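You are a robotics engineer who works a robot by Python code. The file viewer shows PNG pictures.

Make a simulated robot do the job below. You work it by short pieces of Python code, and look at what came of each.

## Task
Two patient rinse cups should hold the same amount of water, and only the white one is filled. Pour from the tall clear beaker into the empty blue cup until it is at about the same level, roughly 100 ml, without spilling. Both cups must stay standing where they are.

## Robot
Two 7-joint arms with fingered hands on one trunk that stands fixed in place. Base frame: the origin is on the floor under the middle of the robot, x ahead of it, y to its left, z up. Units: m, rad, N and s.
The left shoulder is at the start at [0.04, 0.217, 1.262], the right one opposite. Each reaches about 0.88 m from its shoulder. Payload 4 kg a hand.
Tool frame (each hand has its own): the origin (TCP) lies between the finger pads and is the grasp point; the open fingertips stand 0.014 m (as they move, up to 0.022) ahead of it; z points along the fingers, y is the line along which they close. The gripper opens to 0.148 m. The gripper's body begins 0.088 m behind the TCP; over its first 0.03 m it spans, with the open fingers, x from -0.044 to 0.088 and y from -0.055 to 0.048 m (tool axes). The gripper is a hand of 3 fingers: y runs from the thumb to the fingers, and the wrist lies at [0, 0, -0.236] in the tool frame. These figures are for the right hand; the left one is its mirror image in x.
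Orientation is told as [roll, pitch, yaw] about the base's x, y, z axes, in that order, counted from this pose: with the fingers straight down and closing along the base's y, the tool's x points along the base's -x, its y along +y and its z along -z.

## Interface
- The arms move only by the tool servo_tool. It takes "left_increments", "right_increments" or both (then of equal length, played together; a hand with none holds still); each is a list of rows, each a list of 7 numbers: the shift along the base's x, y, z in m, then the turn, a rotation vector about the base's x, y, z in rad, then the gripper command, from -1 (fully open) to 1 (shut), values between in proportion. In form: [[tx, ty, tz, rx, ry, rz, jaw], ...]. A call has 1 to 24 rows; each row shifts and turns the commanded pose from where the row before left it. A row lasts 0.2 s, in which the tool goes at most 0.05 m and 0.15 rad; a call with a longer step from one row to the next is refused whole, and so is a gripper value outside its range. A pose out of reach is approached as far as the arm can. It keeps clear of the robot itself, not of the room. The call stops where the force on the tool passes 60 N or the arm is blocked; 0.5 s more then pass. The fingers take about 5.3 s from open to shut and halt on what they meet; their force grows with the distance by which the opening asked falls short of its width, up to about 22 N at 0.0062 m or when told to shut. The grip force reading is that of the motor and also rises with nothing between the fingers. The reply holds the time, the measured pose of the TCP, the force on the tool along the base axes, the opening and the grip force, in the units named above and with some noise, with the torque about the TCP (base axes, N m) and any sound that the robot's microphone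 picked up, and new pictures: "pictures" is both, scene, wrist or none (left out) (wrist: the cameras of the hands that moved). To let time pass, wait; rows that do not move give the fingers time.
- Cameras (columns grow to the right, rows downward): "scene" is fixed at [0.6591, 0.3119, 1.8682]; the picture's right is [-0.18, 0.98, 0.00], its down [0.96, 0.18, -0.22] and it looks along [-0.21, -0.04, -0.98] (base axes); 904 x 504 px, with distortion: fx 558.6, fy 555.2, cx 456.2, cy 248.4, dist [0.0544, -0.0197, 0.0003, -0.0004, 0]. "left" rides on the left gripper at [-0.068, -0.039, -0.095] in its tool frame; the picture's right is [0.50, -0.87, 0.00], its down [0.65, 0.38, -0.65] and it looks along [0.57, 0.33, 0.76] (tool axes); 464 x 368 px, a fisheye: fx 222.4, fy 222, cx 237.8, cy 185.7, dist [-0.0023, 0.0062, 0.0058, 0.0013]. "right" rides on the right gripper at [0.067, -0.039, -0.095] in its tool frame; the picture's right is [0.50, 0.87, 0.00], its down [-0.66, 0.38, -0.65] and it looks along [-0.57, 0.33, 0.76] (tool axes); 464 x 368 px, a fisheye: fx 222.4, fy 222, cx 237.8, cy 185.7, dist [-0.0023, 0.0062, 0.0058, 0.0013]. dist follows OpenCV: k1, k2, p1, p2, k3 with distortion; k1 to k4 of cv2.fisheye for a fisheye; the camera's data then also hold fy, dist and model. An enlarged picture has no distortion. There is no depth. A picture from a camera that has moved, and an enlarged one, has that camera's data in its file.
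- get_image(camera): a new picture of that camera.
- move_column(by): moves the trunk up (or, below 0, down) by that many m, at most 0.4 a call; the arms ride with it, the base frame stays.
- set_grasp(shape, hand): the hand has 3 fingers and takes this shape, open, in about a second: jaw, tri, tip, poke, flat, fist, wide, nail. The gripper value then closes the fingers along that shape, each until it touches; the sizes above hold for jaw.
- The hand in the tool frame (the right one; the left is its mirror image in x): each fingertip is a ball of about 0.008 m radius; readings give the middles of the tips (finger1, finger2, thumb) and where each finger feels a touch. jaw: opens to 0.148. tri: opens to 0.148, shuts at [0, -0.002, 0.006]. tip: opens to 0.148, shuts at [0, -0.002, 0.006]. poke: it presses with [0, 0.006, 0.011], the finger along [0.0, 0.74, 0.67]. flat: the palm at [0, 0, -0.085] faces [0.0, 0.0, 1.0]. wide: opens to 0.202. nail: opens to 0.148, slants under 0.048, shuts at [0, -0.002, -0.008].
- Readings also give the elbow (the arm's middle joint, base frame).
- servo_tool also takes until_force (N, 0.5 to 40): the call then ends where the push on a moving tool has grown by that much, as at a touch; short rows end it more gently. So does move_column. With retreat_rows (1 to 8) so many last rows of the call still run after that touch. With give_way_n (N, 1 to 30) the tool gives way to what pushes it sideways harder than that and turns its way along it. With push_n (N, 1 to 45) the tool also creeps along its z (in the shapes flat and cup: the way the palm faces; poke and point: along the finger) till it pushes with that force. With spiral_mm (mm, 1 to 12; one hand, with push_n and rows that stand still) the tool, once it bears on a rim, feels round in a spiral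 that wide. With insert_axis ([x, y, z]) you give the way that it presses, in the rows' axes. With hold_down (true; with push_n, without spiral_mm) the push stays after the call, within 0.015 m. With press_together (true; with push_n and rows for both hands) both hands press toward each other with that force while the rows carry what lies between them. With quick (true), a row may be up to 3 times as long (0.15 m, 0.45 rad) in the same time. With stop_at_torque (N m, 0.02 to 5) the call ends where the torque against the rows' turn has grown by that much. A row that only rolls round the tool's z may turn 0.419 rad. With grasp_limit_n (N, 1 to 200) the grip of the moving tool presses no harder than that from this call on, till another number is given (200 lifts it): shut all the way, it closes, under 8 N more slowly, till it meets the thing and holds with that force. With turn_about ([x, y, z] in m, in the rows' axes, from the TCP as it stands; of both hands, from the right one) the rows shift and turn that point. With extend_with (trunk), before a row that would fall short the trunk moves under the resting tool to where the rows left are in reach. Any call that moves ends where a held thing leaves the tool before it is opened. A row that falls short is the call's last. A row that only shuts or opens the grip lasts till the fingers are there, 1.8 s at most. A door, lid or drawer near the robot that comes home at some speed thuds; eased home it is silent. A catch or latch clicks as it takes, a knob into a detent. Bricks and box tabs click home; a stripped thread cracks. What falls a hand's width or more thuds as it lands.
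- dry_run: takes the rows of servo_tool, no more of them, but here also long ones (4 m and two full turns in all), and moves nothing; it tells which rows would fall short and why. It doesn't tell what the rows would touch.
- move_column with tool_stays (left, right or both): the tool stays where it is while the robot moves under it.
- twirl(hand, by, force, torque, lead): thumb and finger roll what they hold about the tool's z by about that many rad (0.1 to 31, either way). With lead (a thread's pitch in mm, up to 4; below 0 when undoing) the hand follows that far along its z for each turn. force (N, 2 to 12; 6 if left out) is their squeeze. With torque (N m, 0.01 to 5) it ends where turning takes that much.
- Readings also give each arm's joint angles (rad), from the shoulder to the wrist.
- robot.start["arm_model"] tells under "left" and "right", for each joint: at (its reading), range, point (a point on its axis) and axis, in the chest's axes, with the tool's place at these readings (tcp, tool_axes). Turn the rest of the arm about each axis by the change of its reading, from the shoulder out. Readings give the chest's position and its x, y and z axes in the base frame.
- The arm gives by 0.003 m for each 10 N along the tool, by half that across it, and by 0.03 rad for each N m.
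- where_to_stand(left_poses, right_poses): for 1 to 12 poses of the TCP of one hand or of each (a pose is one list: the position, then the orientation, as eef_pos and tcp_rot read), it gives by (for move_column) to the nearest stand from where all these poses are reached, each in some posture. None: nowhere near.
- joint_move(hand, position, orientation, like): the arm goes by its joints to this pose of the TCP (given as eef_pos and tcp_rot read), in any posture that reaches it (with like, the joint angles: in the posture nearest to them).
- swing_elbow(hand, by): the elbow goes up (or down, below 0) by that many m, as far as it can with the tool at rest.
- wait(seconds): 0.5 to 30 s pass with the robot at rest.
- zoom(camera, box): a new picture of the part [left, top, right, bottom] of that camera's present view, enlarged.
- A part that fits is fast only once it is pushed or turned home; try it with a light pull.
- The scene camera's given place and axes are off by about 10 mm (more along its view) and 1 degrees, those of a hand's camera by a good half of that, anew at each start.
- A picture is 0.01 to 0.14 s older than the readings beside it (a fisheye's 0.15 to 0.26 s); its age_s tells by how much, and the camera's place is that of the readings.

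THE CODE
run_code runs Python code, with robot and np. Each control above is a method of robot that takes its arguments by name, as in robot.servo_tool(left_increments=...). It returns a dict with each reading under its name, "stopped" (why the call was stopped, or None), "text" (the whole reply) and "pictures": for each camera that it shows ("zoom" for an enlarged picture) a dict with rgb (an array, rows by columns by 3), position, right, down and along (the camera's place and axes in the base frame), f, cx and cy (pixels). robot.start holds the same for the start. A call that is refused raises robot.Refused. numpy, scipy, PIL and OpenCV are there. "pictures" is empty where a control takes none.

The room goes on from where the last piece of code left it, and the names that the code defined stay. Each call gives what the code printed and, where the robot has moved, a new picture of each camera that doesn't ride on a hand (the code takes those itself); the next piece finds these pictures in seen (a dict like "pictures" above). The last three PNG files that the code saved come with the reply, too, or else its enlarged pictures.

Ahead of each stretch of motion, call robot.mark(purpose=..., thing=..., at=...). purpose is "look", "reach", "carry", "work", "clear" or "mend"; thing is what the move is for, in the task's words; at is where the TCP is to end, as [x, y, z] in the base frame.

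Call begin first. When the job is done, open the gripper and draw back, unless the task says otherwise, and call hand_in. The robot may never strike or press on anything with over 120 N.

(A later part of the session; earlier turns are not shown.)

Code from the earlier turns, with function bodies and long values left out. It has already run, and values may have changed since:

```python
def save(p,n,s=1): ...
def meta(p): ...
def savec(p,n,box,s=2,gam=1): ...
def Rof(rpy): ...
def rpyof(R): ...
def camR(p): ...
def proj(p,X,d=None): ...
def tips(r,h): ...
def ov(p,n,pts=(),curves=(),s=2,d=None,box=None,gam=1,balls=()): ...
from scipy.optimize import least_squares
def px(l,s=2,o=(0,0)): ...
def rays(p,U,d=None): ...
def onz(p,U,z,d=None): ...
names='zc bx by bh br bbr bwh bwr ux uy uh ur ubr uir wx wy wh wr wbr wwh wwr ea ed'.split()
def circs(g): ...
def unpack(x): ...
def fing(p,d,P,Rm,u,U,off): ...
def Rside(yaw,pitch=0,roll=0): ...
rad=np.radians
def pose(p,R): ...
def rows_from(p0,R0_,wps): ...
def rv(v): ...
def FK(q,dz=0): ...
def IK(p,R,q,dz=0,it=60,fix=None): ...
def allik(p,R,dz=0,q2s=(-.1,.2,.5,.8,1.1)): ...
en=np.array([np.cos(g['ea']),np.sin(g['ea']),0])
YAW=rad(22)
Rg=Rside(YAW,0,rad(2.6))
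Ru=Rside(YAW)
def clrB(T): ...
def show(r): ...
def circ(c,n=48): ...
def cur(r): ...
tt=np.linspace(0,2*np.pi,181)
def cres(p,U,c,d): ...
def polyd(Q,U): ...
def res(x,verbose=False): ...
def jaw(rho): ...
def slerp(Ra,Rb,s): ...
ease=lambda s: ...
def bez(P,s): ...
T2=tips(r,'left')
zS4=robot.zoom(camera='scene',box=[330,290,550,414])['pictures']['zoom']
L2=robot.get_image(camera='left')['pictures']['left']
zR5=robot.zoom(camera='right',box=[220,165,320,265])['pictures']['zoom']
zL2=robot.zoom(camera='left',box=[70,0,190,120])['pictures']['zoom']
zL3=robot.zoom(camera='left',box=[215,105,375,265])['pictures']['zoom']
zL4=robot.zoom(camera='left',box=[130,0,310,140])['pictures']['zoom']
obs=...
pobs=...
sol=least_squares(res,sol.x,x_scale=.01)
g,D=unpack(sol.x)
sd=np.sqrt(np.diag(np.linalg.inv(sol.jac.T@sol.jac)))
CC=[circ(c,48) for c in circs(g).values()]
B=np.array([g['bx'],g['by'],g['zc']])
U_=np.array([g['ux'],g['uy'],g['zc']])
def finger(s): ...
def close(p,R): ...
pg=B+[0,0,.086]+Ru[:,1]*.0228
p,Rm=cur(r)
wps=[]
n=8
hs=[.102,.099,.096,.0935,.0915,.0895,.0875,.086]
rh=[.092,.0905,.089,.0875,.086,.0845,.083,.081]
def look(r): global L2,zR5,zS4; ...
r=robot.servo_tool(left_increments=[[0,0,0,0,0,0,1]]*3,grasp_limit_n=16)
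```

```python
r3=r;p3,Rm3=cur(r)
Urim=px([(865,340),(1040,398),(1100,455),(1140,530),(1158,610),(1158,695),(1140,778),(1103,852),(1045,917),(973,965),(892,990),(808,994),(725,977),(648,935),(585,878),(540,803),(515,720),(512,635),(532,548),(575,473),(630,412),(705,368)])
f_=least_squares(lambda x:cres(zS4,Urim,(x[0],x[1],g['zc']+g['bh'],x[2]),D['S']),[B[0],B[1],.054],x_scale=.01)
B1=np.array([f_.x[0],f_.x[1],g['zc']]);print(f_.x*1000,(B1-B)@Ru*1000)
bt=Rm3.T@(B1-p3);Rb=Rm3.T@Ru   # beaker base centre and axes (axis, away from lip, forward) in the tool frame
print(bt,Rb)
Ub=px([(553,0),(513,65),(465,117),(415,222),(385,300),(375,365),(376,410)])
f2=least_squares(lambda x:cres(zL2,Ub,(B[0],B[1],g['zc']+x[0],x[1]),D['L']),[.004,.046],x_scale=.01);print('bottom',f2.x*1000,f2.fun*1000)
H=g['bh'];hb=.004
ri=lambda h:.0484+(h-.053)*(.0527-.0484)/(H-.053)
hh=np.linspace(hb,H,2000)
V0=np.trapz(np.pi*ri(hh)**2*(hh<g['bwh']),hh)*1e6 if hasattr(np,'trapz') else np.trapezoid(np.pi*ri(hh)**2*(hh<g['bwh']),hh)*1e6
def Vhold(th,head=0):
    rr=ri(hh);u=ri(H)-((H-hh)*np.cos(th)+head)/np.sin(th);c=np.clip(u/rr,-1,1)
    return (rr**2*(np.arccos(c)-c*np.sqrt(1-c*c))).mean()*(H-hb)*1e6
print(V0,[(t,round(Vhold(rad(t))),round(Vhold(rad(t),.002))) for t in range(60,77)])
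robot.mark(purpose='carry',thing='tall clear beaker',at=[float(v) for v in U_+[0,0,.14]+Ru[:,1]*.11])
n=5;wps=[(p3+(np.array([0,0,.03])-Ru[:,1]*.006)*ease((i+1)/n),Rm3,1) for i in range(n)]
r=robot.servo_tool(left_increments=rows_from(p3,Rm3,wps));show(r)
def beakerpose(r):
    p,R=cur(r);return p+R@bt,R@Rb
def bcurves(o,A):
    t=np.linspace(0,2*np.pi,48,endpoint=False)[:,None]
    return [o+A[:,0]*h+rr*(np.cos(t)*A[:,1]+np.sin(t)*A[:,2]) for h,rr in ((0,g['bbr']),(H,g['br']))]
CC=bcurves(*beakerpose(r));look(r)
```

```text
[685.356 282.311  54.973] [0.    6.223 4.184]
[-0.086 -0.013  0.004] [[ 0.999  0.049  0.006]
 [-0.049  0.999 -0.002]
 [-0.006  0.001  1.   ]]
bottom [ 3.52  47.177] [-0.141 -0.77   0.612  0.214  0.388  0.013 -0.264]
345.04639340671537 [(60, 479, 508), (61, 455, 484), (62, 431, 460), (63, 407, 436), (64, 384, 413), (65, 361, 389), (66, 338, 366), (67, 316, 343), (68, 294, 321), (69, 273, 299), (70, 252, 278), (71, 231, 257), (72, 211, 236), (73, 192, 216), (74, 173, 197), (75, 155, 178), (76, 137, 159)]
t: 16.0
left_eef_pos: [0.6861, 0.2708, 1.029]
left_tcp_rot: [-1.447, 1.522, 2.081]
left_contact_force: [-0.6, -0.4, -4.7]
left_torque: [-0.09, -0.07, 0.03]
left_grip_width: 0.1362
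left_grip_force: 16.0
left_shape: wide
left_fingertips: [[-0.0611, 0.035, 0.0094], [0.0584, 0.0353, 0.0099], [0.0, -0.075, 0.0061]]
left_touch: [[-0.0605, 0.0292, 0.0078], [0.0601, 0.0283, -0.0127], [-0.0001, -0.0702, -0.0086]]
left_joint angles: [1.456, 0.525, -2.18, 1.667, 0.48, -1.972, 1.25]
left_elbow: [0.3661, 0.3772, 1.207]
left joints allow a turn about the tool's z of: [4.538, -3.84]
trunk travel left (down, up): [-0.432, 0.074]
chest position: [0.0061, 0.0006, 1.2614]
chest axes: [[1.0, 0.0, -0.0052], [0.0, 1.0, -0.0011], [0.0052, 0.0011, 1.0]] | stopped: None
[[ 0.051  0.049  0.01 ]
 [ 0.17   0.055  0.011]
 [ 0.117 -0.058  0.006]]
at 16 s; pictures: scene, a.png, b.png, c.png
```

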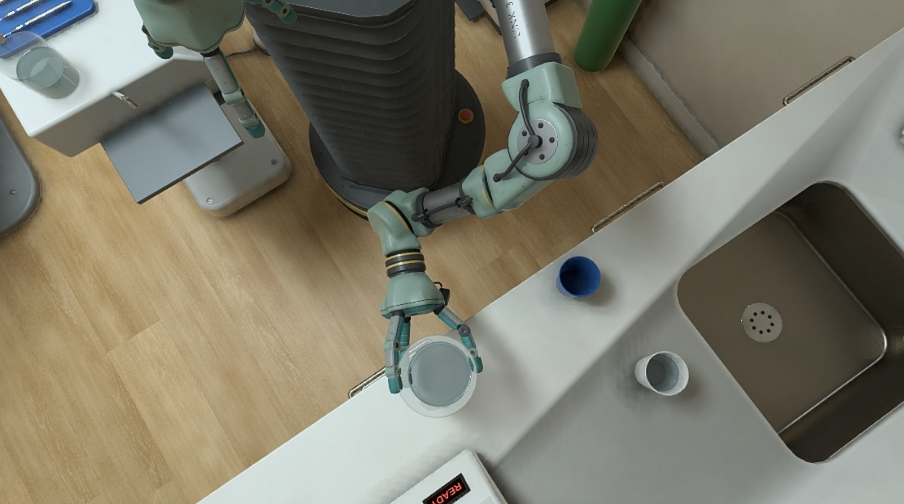

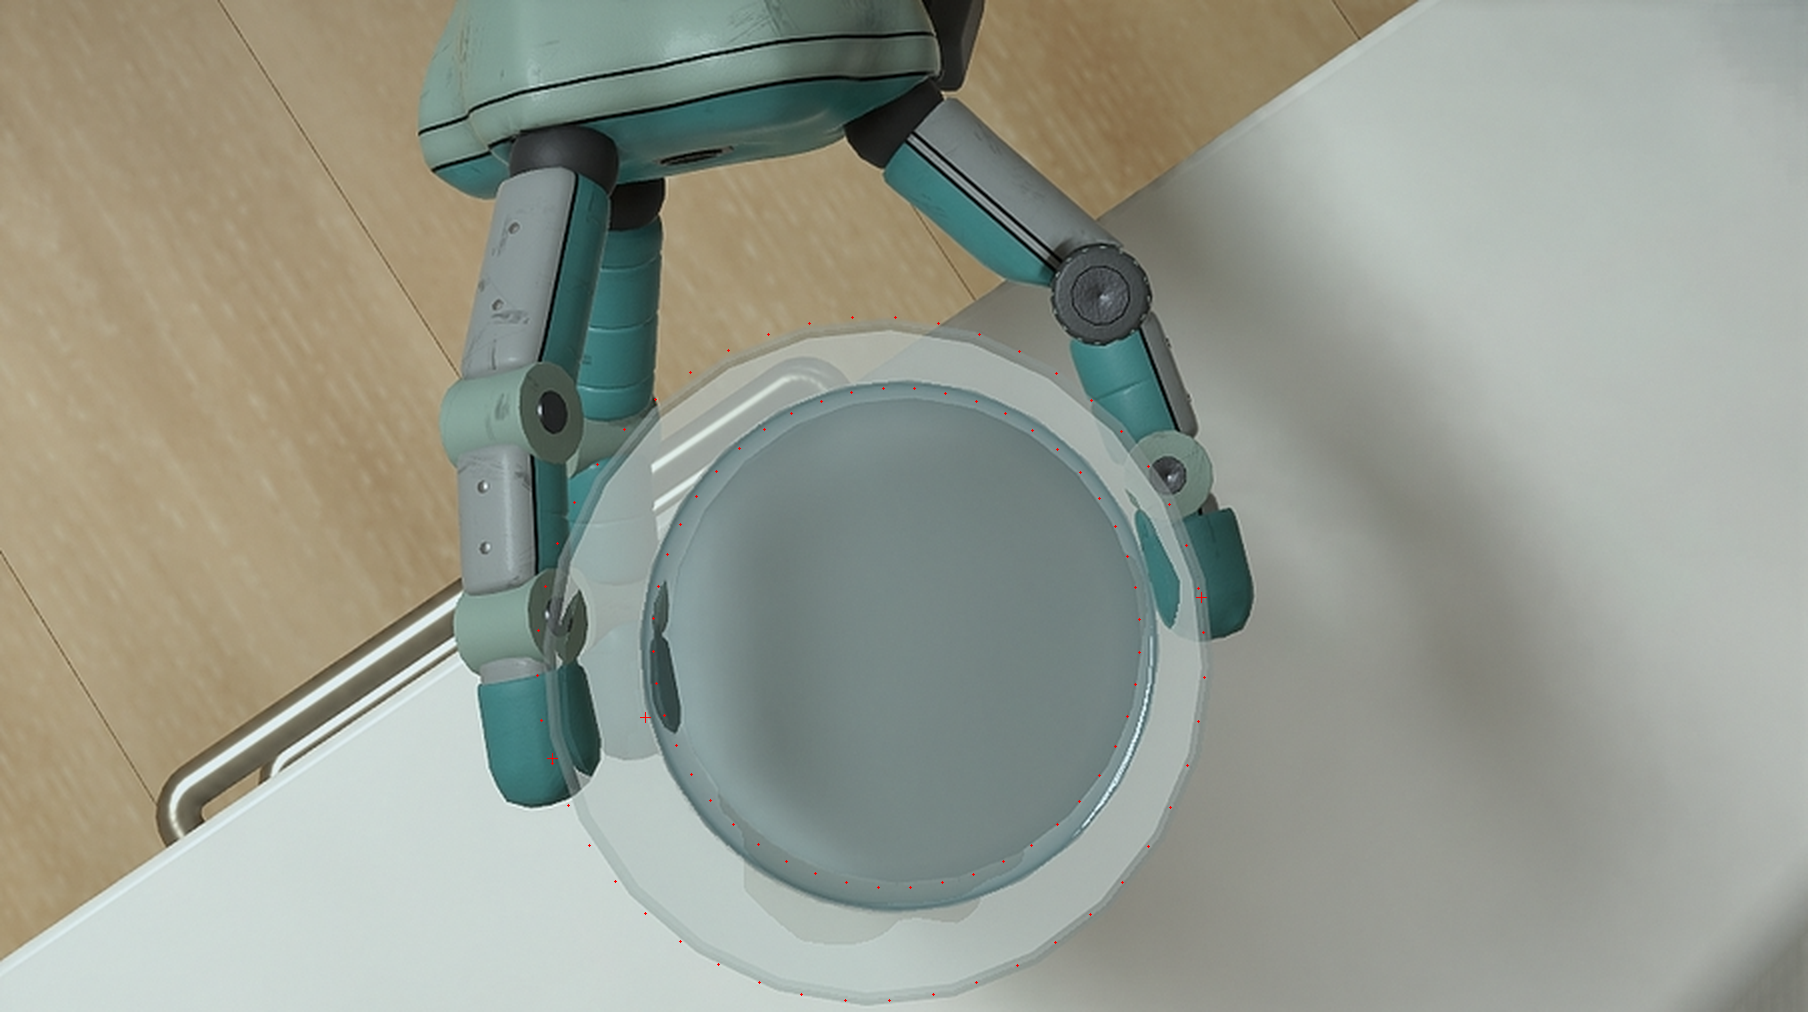

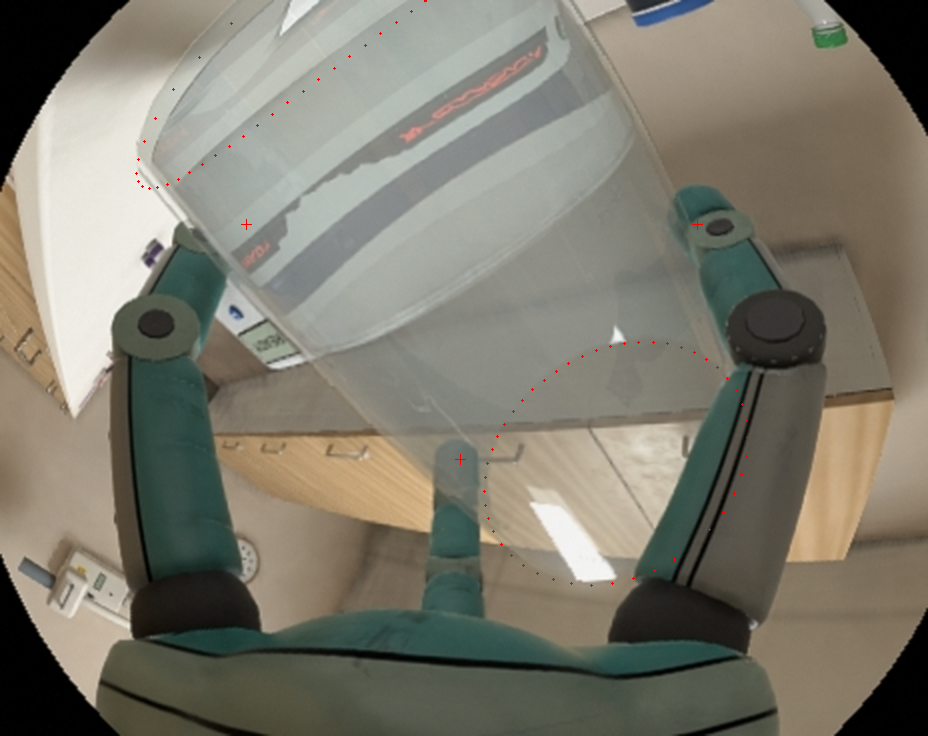

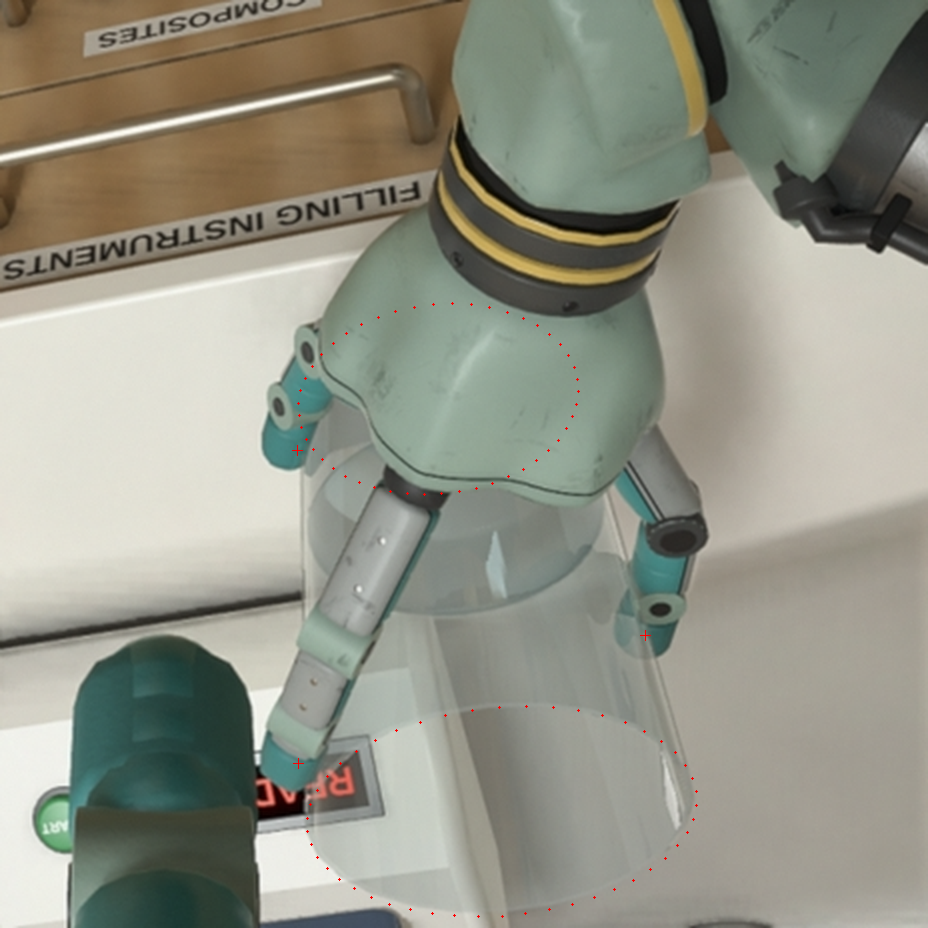

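```python
bt=bt+np.array([-.001,0,0])
dpour=-Ru[:,1]
def tool_for(lip,th):
    A=Rside(YAW,0,-th);o=lip-A[:,0]*H+A[:,1]*g['br'];R=A@Rb.T;return o-R@bt,R
def lipof(r):
    o,A=beakerpose(r);a=A[:,0];dn=-np.array([0,0,1.])+a*a[2];dn/=np.linalg.norm(dn)
    return o+a*H+dn*g['br'],np.degrees(np.arccos(a[2]))
rimc=U_+[0,0,g['uh']]
cupr=circ((U_[0],U_[1],rimc[2],g['ur']),72)
def clear(p,R):
    o=p+R@bt;A=R@Rb;Y=(cupr-o)@A;h=np.clip(Y[:,0],0,H)
    dcup=np.hypot(np.hypot(Y[:,1],Y[:,2])-(g['bbr']+(g['br']-g['bbr'])*h/H),Y[:,0]-h).min()
    low=np.vstack(bcurves(o,A))[:,2].min()-g['zc']
    th=p+R@[0,-.077,.0];cam=p+R@[-.08,-.046,-.1]
    return np.array([dcup,low,np.hypot(*(th-U_)[:2])-.033-.01,cam[2]-g['zc']-.015,cam@en-g['ed']])
lipP=rimc-dpour*.010+[0,0,.019]
pA,RA=tool_for(lipP-dpour*.008+[0,0,.010],rad(57))
p,Rm=cur(r);n=18;wps=[]
for i in range(1,n+1):
    s=ease(i/n);wps.append((bez([p,(p+pA)/2+[0,0,.015]+en*.01-dpour*.015,pA],s),slerp(Rm,RA,ease(np.clip((i/n-.15)/.85,0,1))),1))
    print(wps[-1][0],clear(*wps[-1][:2]))
ex=[(*tool_for(lipP,rad(t)),1) for t in (63,66,70,74)]
for w in ex: print(w[0],clear(*w[:2]))
print(robot.dry_run(left_increments=rows_from(p,Rm,wps+ex))['text'])
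```

```text
[0.685 0.272 1.029] [ 0.183  0.028  0.168  0.022 -0.037]
[0.682 0.274 1.031] [ 0.179  0.029  0.165  0.023 -0.037]
[0.677 0.277 1.032] [ 0.174  0.031  0.158  0.025 -0.039]
[0.67  0.281 1.034] [ 0.166  0.031  0.15   0.026 -0.041]
[0.661 0.287 1.036] [ 0.158  0.031  0.14   0.026 -0.044]
[0.651 0.293 1.039] [ 0.148  0.03   0.129  0.026 -0.049]
[0.641 0.3   1.041] [ 0.136  0.028  0.117  0.025 -0.054]
[0.629 0.307 1.042] [ 0.123  0.026  0.104  0.025 -0.06 ]
[0.616 0.315 1.044] [ 0.109  0.025  0.092  0.024 -0.066]
[0.603 0.323 1.045] [ 0.094  0.023  0.079  0.023 -0.073]
[0.591 0.331 1.046] [ 0.079  0.022  0.068  0.024 -0.08 ]
[0.578 0.339 1.046] [ 0.065  0.022  0.058  0.024 -0.086]
[0.566 0.346 1.046] [ 0.051  0.022  0.049  0.025 -0.093]
[0.556 0.353 1.045] [ 0.039  0.023  0.042  0.026 -0.098]
[0.547 0.358 1.045] [ 0.03   0.024  0.037  0.027 -0.103]
[0.54  0.362 1.044] [ 0.023  0.025  0.033  0.029 -0.107]
[0.535 0.365 1.044] [ 0.019  0.026  0.031  0.029 -0.109]
[0.534 0.366 1.044] [ 0.017  0.026  0.03   0.03  -0.11 ]
[0.53  0.376 1.044] [ 0.008  0.031  0.026  0.034 -0.109]
[0.529 0.378 1.049] [ 0.009  0.039  0.028  0.042 -0.11 ]
[0.528 0.38  1.056] [ 0.011  0.049  0.03   0.052 -0.111]
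[0.527 0.383 1.062] [ 0.013  0.06   0.032  0.063 -0.112]
every row is in reach
left fingertips at the last pose, as now bent (base frame): [[0.561, 0.322, 1.077], [0.52, 0.427, 1.116], [0.524, 0.408, 0.992]]
at 16 s; pictures: scene
```

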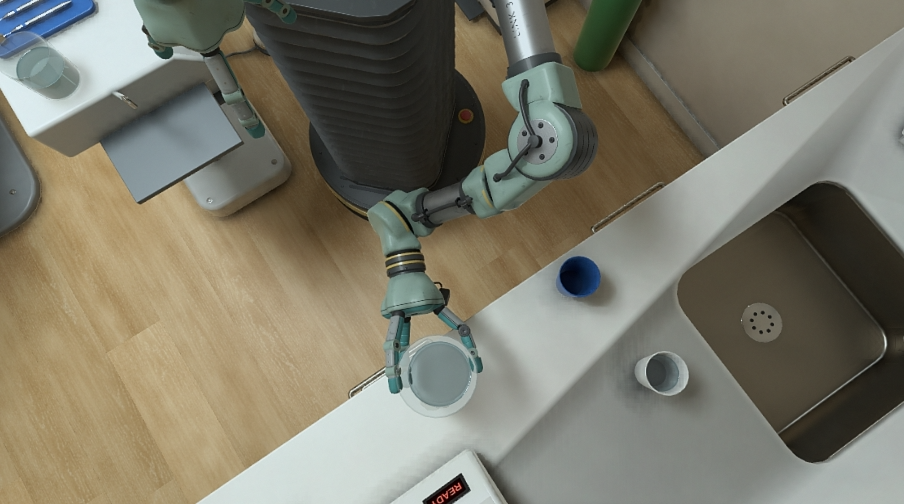

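```python
robot.mark(purpose='carry',thing='tall clear beaker',at=[float(v) for v in pA])
p,Rm=cur(r);n=21;wps=[]
for i in range(1,n+1):
    s=ease(i/n);wps.append((bez([p,(p+pA)/2+[0,0,.02]+en*.01-dpour*.015,pA],s),slerp(Rm,RA,ease(np.clip((i/n-.1)/.9,0,1))),1))
r=robot.servo_tool(left_increments=rows_from(p,Rm,wps));show(r)
def look2(r,draw=True):
    global zS6,L6,zR6
    lip,th=lipof(r);print('lip rel cup rim (up,back,fwd) mm',(lip-rimc)@Ru*1000,'tilt',th)
    CC=bcurves(*beakerpose(r))+[cupr[::3]] if draw else []
    zS6=robot.zoom(camera='scene',box=[450,228,650,340])['pictures']['zoom'];ov(zS6,'a.png',[lip],curves=CC,d=D['S'],gam=.8)
    L6=robot.get_image(camera='left')['pictures']['left'];ov(L6,'b.png',[lip],curves=CC,d=D['L'])
    zR6=robot.zoom(camera='right',box=[290,160,380,250])['pictures']['zoom'];ov(zR6,'c.png',[lip],curves=CC,d=D['R'])
look2(r)
```

```text
t: 20.7
left_eef_pos: [0.5331, 0.3669, 1.0454]
left_tcp_rot: [1.573, 0.623, -1.188]
left_contact_force: [-1.1, 0.4, -4.2]
left_torque: [0.01, 0.04, -0.01]
left_grip_width: 0.1338
left_grip_force: 16.4
left_shape: wide
left_fingertips: [[-0.0531, 0.0308, 0.0106], [0.0512, 0.0346, 0.0116], [0.0001, -0.0791, 0.0047]]
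left_touch: [[-0.0538, 0.0252, 0.0089], [0.0545, 0.0284, -0.0109], [-0.0001, -0.0711, -0.0123]]
left_joint angles: [1.168, 1.03, -1.918, 2.211, 0.168, -2.131, 2.079]
left_elbow: [0.2316, 0.5167, 1.1722]
left joints allow a turn about the tool's z of: [5.585, -3.142]
trunk travel left (down, up): [-0.432, 0.074]
chest position: [0.0064, 0.0031, 1.2615]
chest axes: [[1.0, 0.0, -0.0043], [0.0, 1.0, -0.0018], [0.0043, 0.0018, 1.0]] | stopped: None
lip rel cup rim (up,back,fwd) mm [30.337 17.07  -0.818] tilt 57.138483401078176
at 21 s; pictures: scene, a.png, b.png, c.png
```

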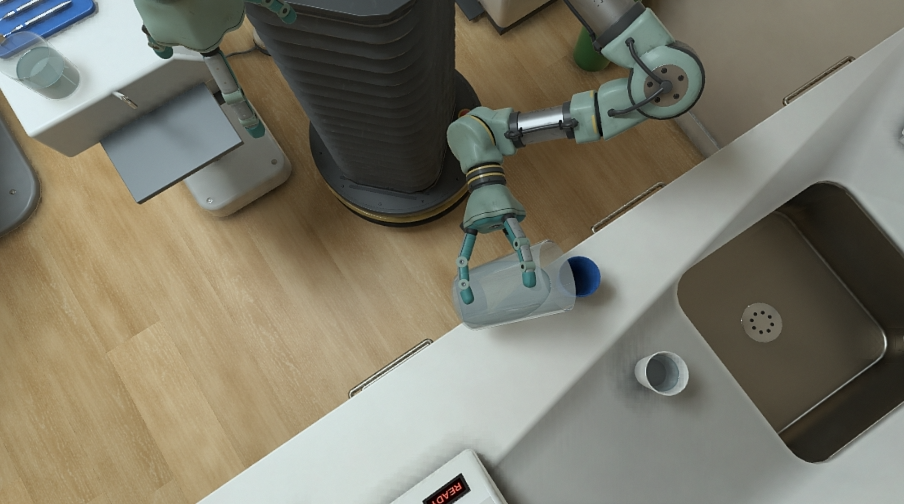

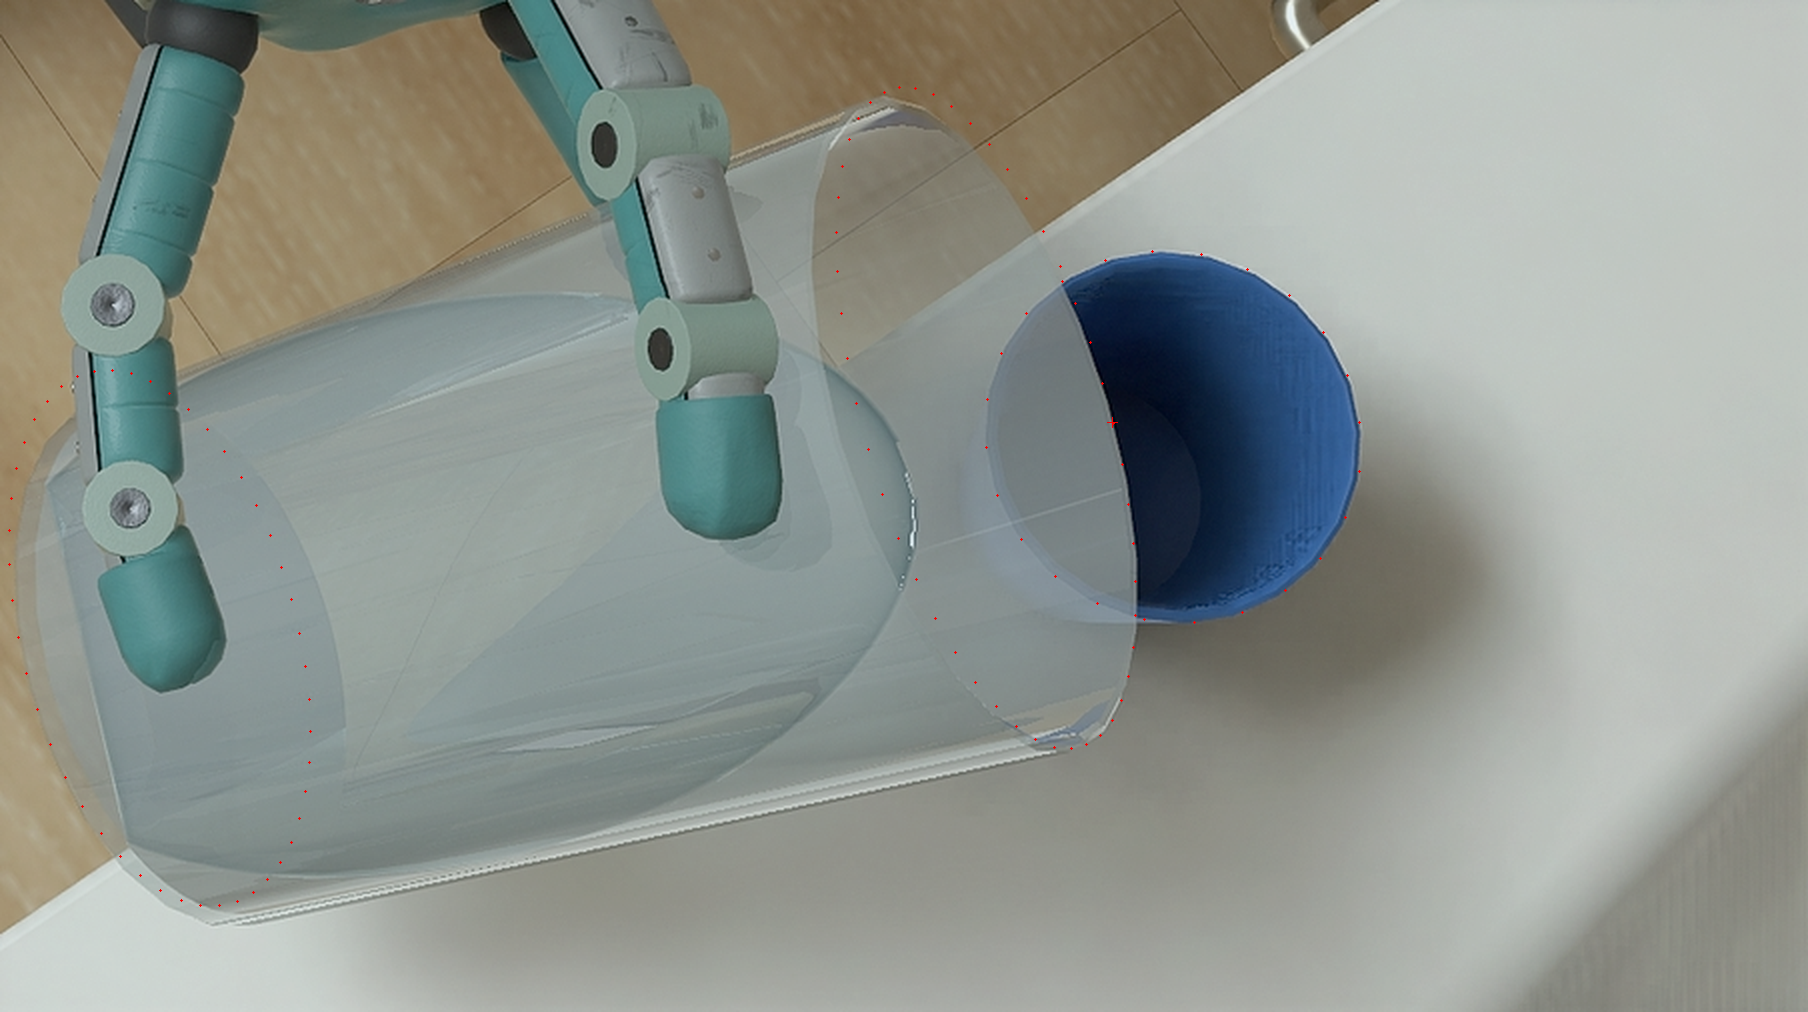

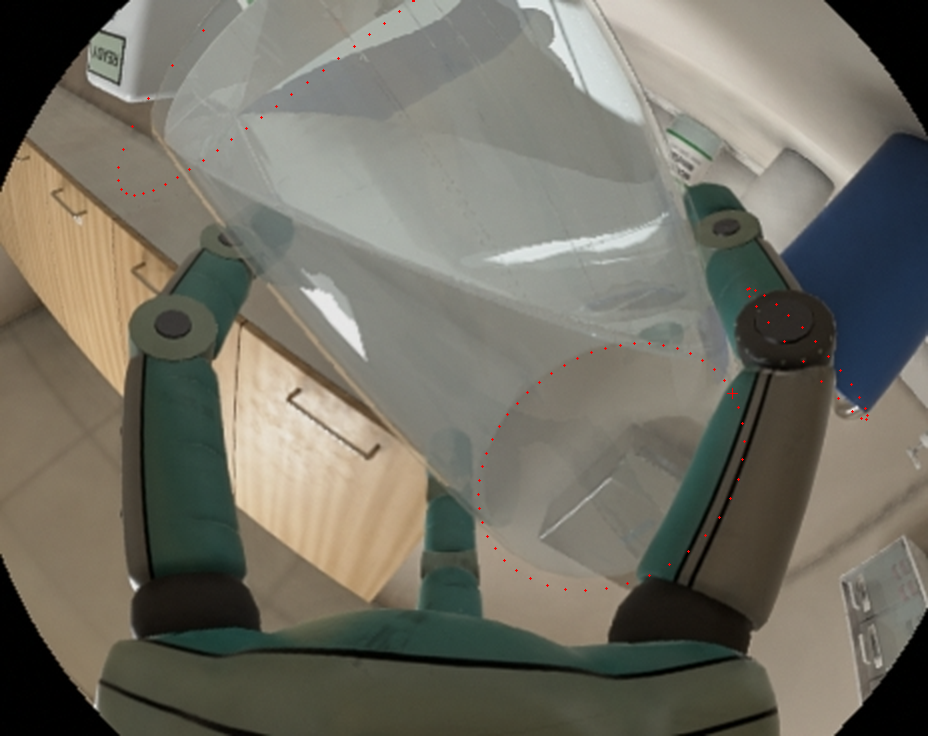

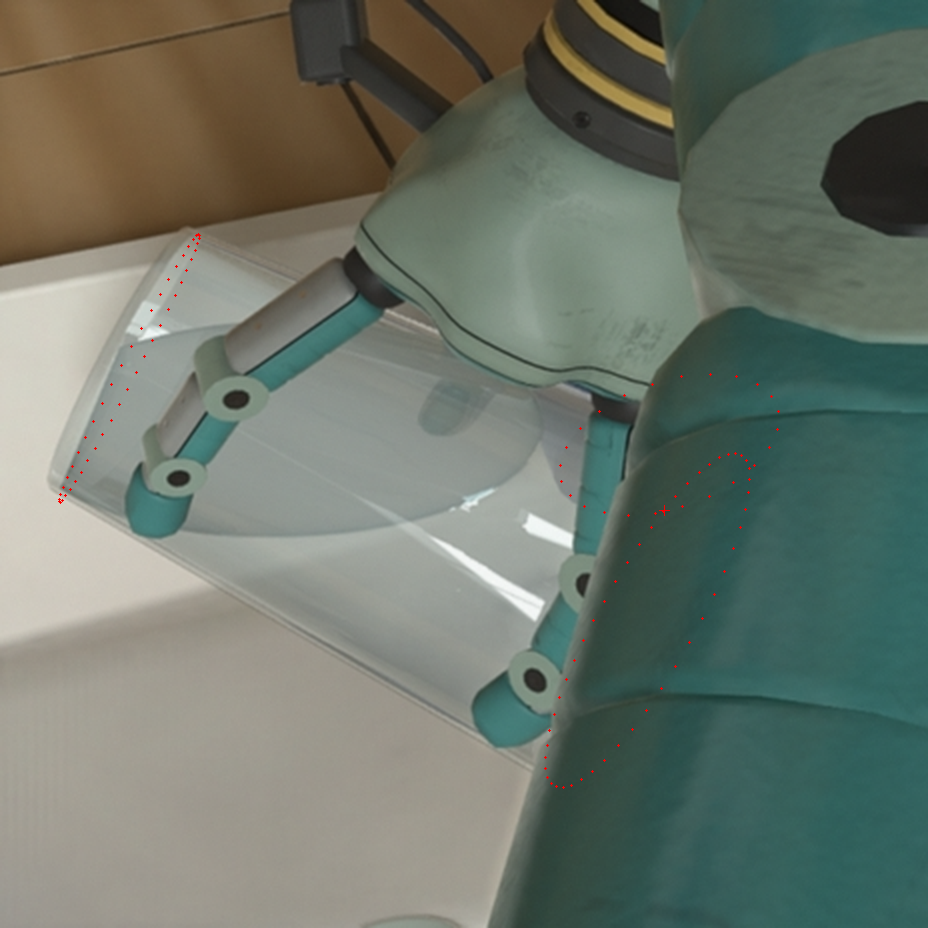

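```python
def fitbeaker(r,ob,verbose=True):
    global bt,Rb
    o0,A0=beakerpose(r)
    def mk(x): return o0+x[:3],A0@rv([0,x[3],x[4]])
    def f(x):
        o,A=mk(x);out=[]
        for cam,pic,k,U in ob:
            h,rr=(H,g['br']) if k=='rim' else (0,g['bbr'])
            C=o+A[:,0]*h+rr*(np.cos(tt)[:,None]*A[:,1]+np.sin(tt)[:,None]*A[:,2])
            out.append(polyd(proj(pic,C,D[cam]),U)*np.linalg.norm(C.mean(0)-pic['position'])/pic['f']*1000)
        return np.concatenate(out)
    s=least_squares(f,np.zeros(5),x_scale=[.01,.01,.01,.1,.1]);o,A=mk(s.x);p,R=cur(r)
    if verbose: print('rms',s.fun.std(),np.round(s.fun,1))
    return R.T@(o-p),R.T@A
ob=[('S',zS6,'rim',px([(883,97),(925,110),(975,160),(1030,232),(1075,310),(1110,410),(1130,500),(1138,600),(1130,680),(1105,733),(1070,751),(1020,737),(960,675),(905,590),(858,480),(828,380),(812,270),(818,180),(845,120)])),
('S',zS6,'base',px([(45,445),(22,510),(17,580),(28,670),(60,770),(105,845),(160,900),(212,924)])),
('L',L6,'base',px([(152,130),(155,103),(170,70),(200,30)])),
('L',L6,'rim',px([(480,480),(495,420),(540,372),(600,347),(660,343),(490,527),(530,565),(590,582)]))]
bt0,Rb0=bt.copy(),Rb.copy()
bt1,Rb1=fitbeaker(r,ob);print(bt0*1000,bt1*1000,(bt0+Rb0[:,0]*H)*1000,(bt1+Rb1[:,0]*H)*1000,Rb0,Rb1,sep='\n')
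bt,Rb=bt1,Rb1
print(lipof(r),(lipof(r)[0]-rimc)@Ru*1000)
def watercurve(o,A,zw):
    t=np.linspace(0,2*np.pi,120);out=[]
    k=(.0527-.0484)/(H-.053)
    for a in t:
        e=np.cos(a)*A[:,1]+np.sin(a)*A[:,2];P0=o+ri(0)*e;dv=A[:,0]+k*e;h=(zw-P0[2])/dv[2]
        if hb<h<H+.001: out.append(P0+dv*h)
    return np.array(out)
o,A=beakerpose(r)
Uw=px([(230,360),(380,308),(560,293),(800,350),(870,405),(910,475),(917,530),(900,595),(840,675),(740,765),(600,835),(450,870),(300,874)])
f3=least_squares(lambda x:polyd(proj(zS6,watercurve(o,A,x[0]),D['S']),Uw),[lipof(r)[0][2]-.02],x_scale=.01)
lipi=lipof(r)[0][2]+.0018*np.sin(rad(lipof(r)[1]))
print(f3.x-lipi,np.round(f3.fun,1),Vhold(rad(lipof(r)[1]),f3.x[0]-lipi))
CC=bcurves(o,A)+[watercurve(o,A,f3.x[0])]
ov(zS6,'a.png',curves=CC,d=D['S'],gam=.8);ov(L6,'b.png',curves=CC,d=D['L']);ov(zR6,'c.png',curves=CC,d=D['R'])
```

```text
rms 0.91339457764005 [ 0.8  0.2 -1.1 -0.8 -0.  -0.3 -0.5 -0.9 -0.9 -0.9 -0.7 -0.3 -0.7 -0.4 -0.3  0.1  0.4  0.5  0.5  1.5  1.   0.7  0.5  0.5 -0.1 -0.7 -1.5 -1.8 -1.5 -1.3 -1.6
  0.6 -1.7 -1.8  0.   0.8  1.1  1.5 -0. ]
[-86.896 -13.395   3.89 ]
[-89.675 -22.065   9.527]
[ 71.621 -21.238   2.938]
[ 68.929 -23.721   3.857]
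[[ 0.999  0.049  0.006]
 [-0.049  0.999 -0.002]
 [-0.006  0.001  1.   ]]
[[ 0.999  0.011  0.036]
 [-0.01   1.    -0.003]
 [-0.036  0.002  0.999]]
(array([0.498, 0.462, 1.022]), np.float64(54.93331654808836)) [27.924 16.097 -1.051]
[-0.02] [ 5.4  7.1  4.7  2.1  0.8 -0.1 -0.4 -1.8 -5.6 -3.2 -2.5 -4.5 -7.6] 333.7487300237471
at 21 s; pictures: a.png, b.png, c.png
```

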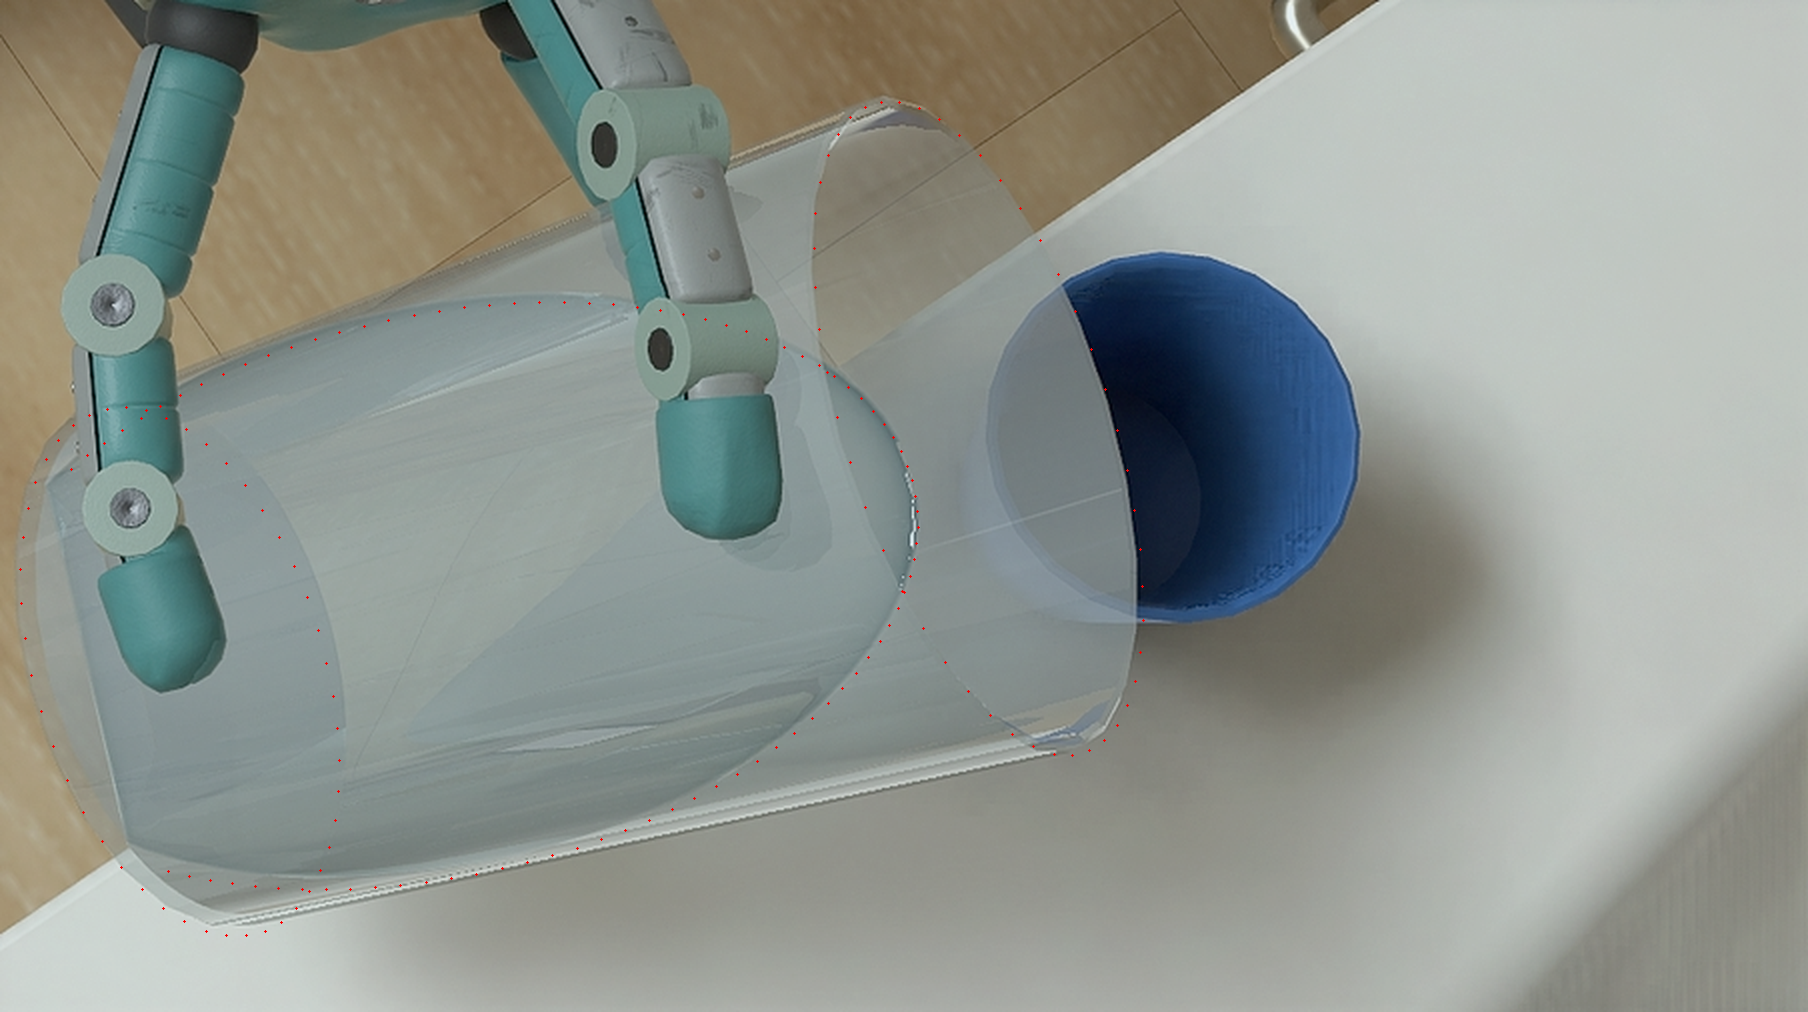

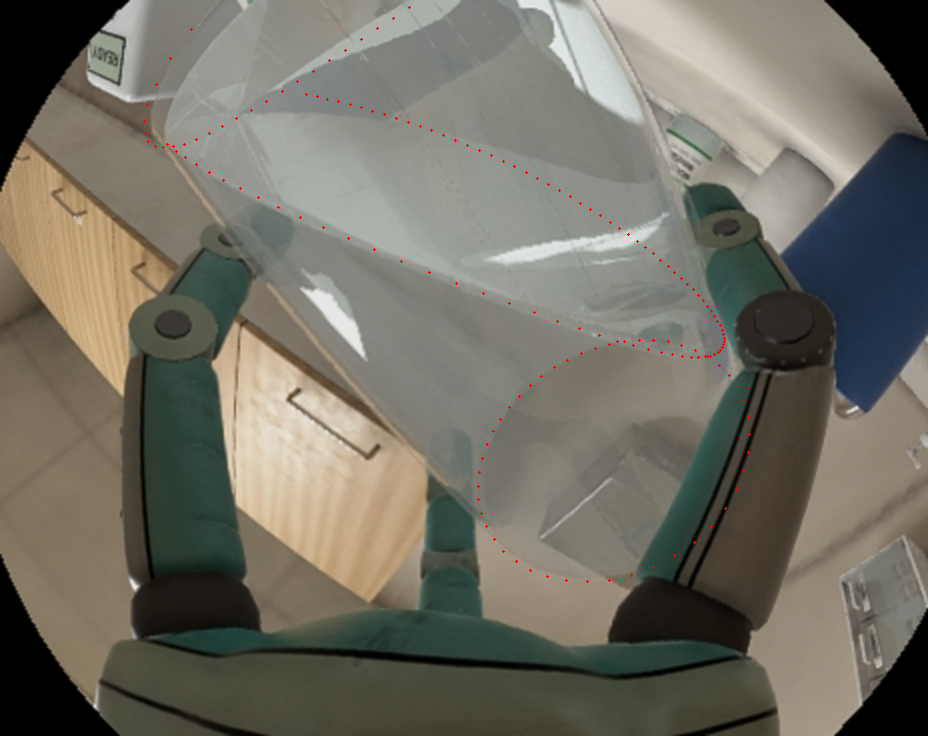

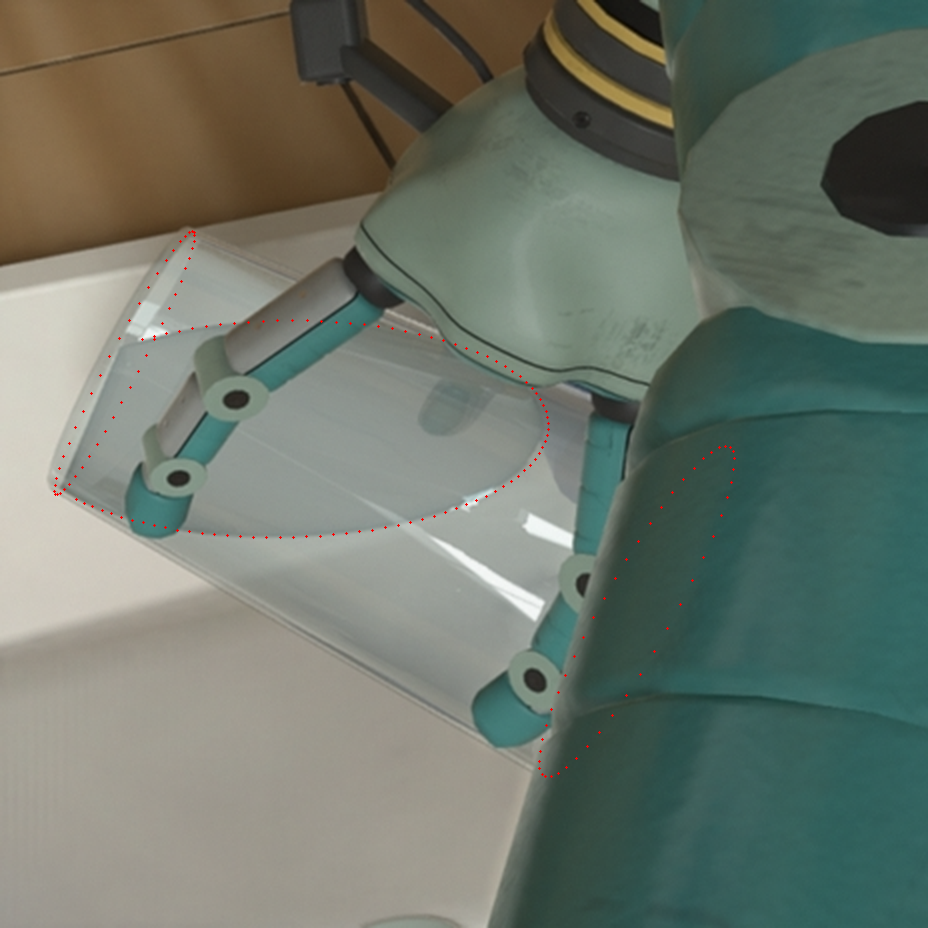

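```python
def tiltpath(r,lips,ths):
    p,R=cur(r);lip,th=lipof(r);a=beakerpose(r)[1][:,0];ax=np.cross([0,0,1.],a);ax/=np.linalg.norm(ax)
    out=[]
    for l,t in zip(lips,ths):
        Q=rv(ax*rad(t-th));out.append((l+Q@(p-lip),Q@R,1))
    return out
lip,th=lipof(r)
lipP=rimc-dpour*.009+[0,0,.019]
ths=[55.8,57.2,58.8,60.4,62,63.3,64.4,65.3,66,66.6,67.1,67.5,67.8]
lips=[lip+(lipP-lip)*ease(min(1,(i+1)/7)) for i in range(len(ths))]
wps=tiltpath(r,lips,ths);print([round(clear(*w[:2])[0],4) for w in wps])
robot.mark(purpose='work',thing='pour from the tall clear beaker into the blue cup',at=[float(v) for v in wps[-1][0]])
r=robot.servo_tool(left_increments=rows_from(*cur(r),wps));show(r)
look2(r,draw=False)
```

```text
[np.float64(0.0142), np.float64(0.0133), np.float64(0.0119), np.float64(0.0103), np.float64(0.0089), np.float64(0.008), np.float64(0.008), np.float64(0.0084), np.float64(0.0088), np.float64(0.0091), np.float64(0.0094), np.float64(0.0096), np.float64(0.0097)]
t: 23.7
left_eef_pos: [0.5296, 0.3793, 1.0582]
left_tcp_rot: [1.586, 0.406, -1.182]
left_contact_force: [0.2, -0.5, -4.4]
left_torque: [0.13, 0.03, -0.02]
left_grip_width: 0.1015
left_grip_force: 16.2
left_shape: wide
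left_fingertips: [[-0.0419, 0.0346, 0.0066], [0.041, 0.038, 0.0058], [0.0006, -0.0728, 0.0045]]
left_touch: [[-0.0424, 0.0304, 0.0063], [0.042, 0.033, 0.0034], [-0.0005, -0.067, -0.0063]]
left_joint angles: [1.133, 1.087, -1.848, 2.239, 0.115, -2.066, 2.227]
left_elbow: [0.2116, 0.5266, 1.1728]
left joints allow a turn about the tool's z of: [5.76, -2.967]
trunk travel left (down, up): [-0.432, 0.074]
chest position: [0.0063, 0.0032, 1.2615]
chest axes: [[1.0, 0.0, -0.0042], [0.0, 1.0, -0.0018], [0.0042, 0.0018, 1.0]] | stopped: None
lip rel cup rim (up,back,fwd) mm [19.544 10.761  0.645] tilt 67.38250582133598
at 25 s; pictures: scene, a.png, b.png, c.png
```

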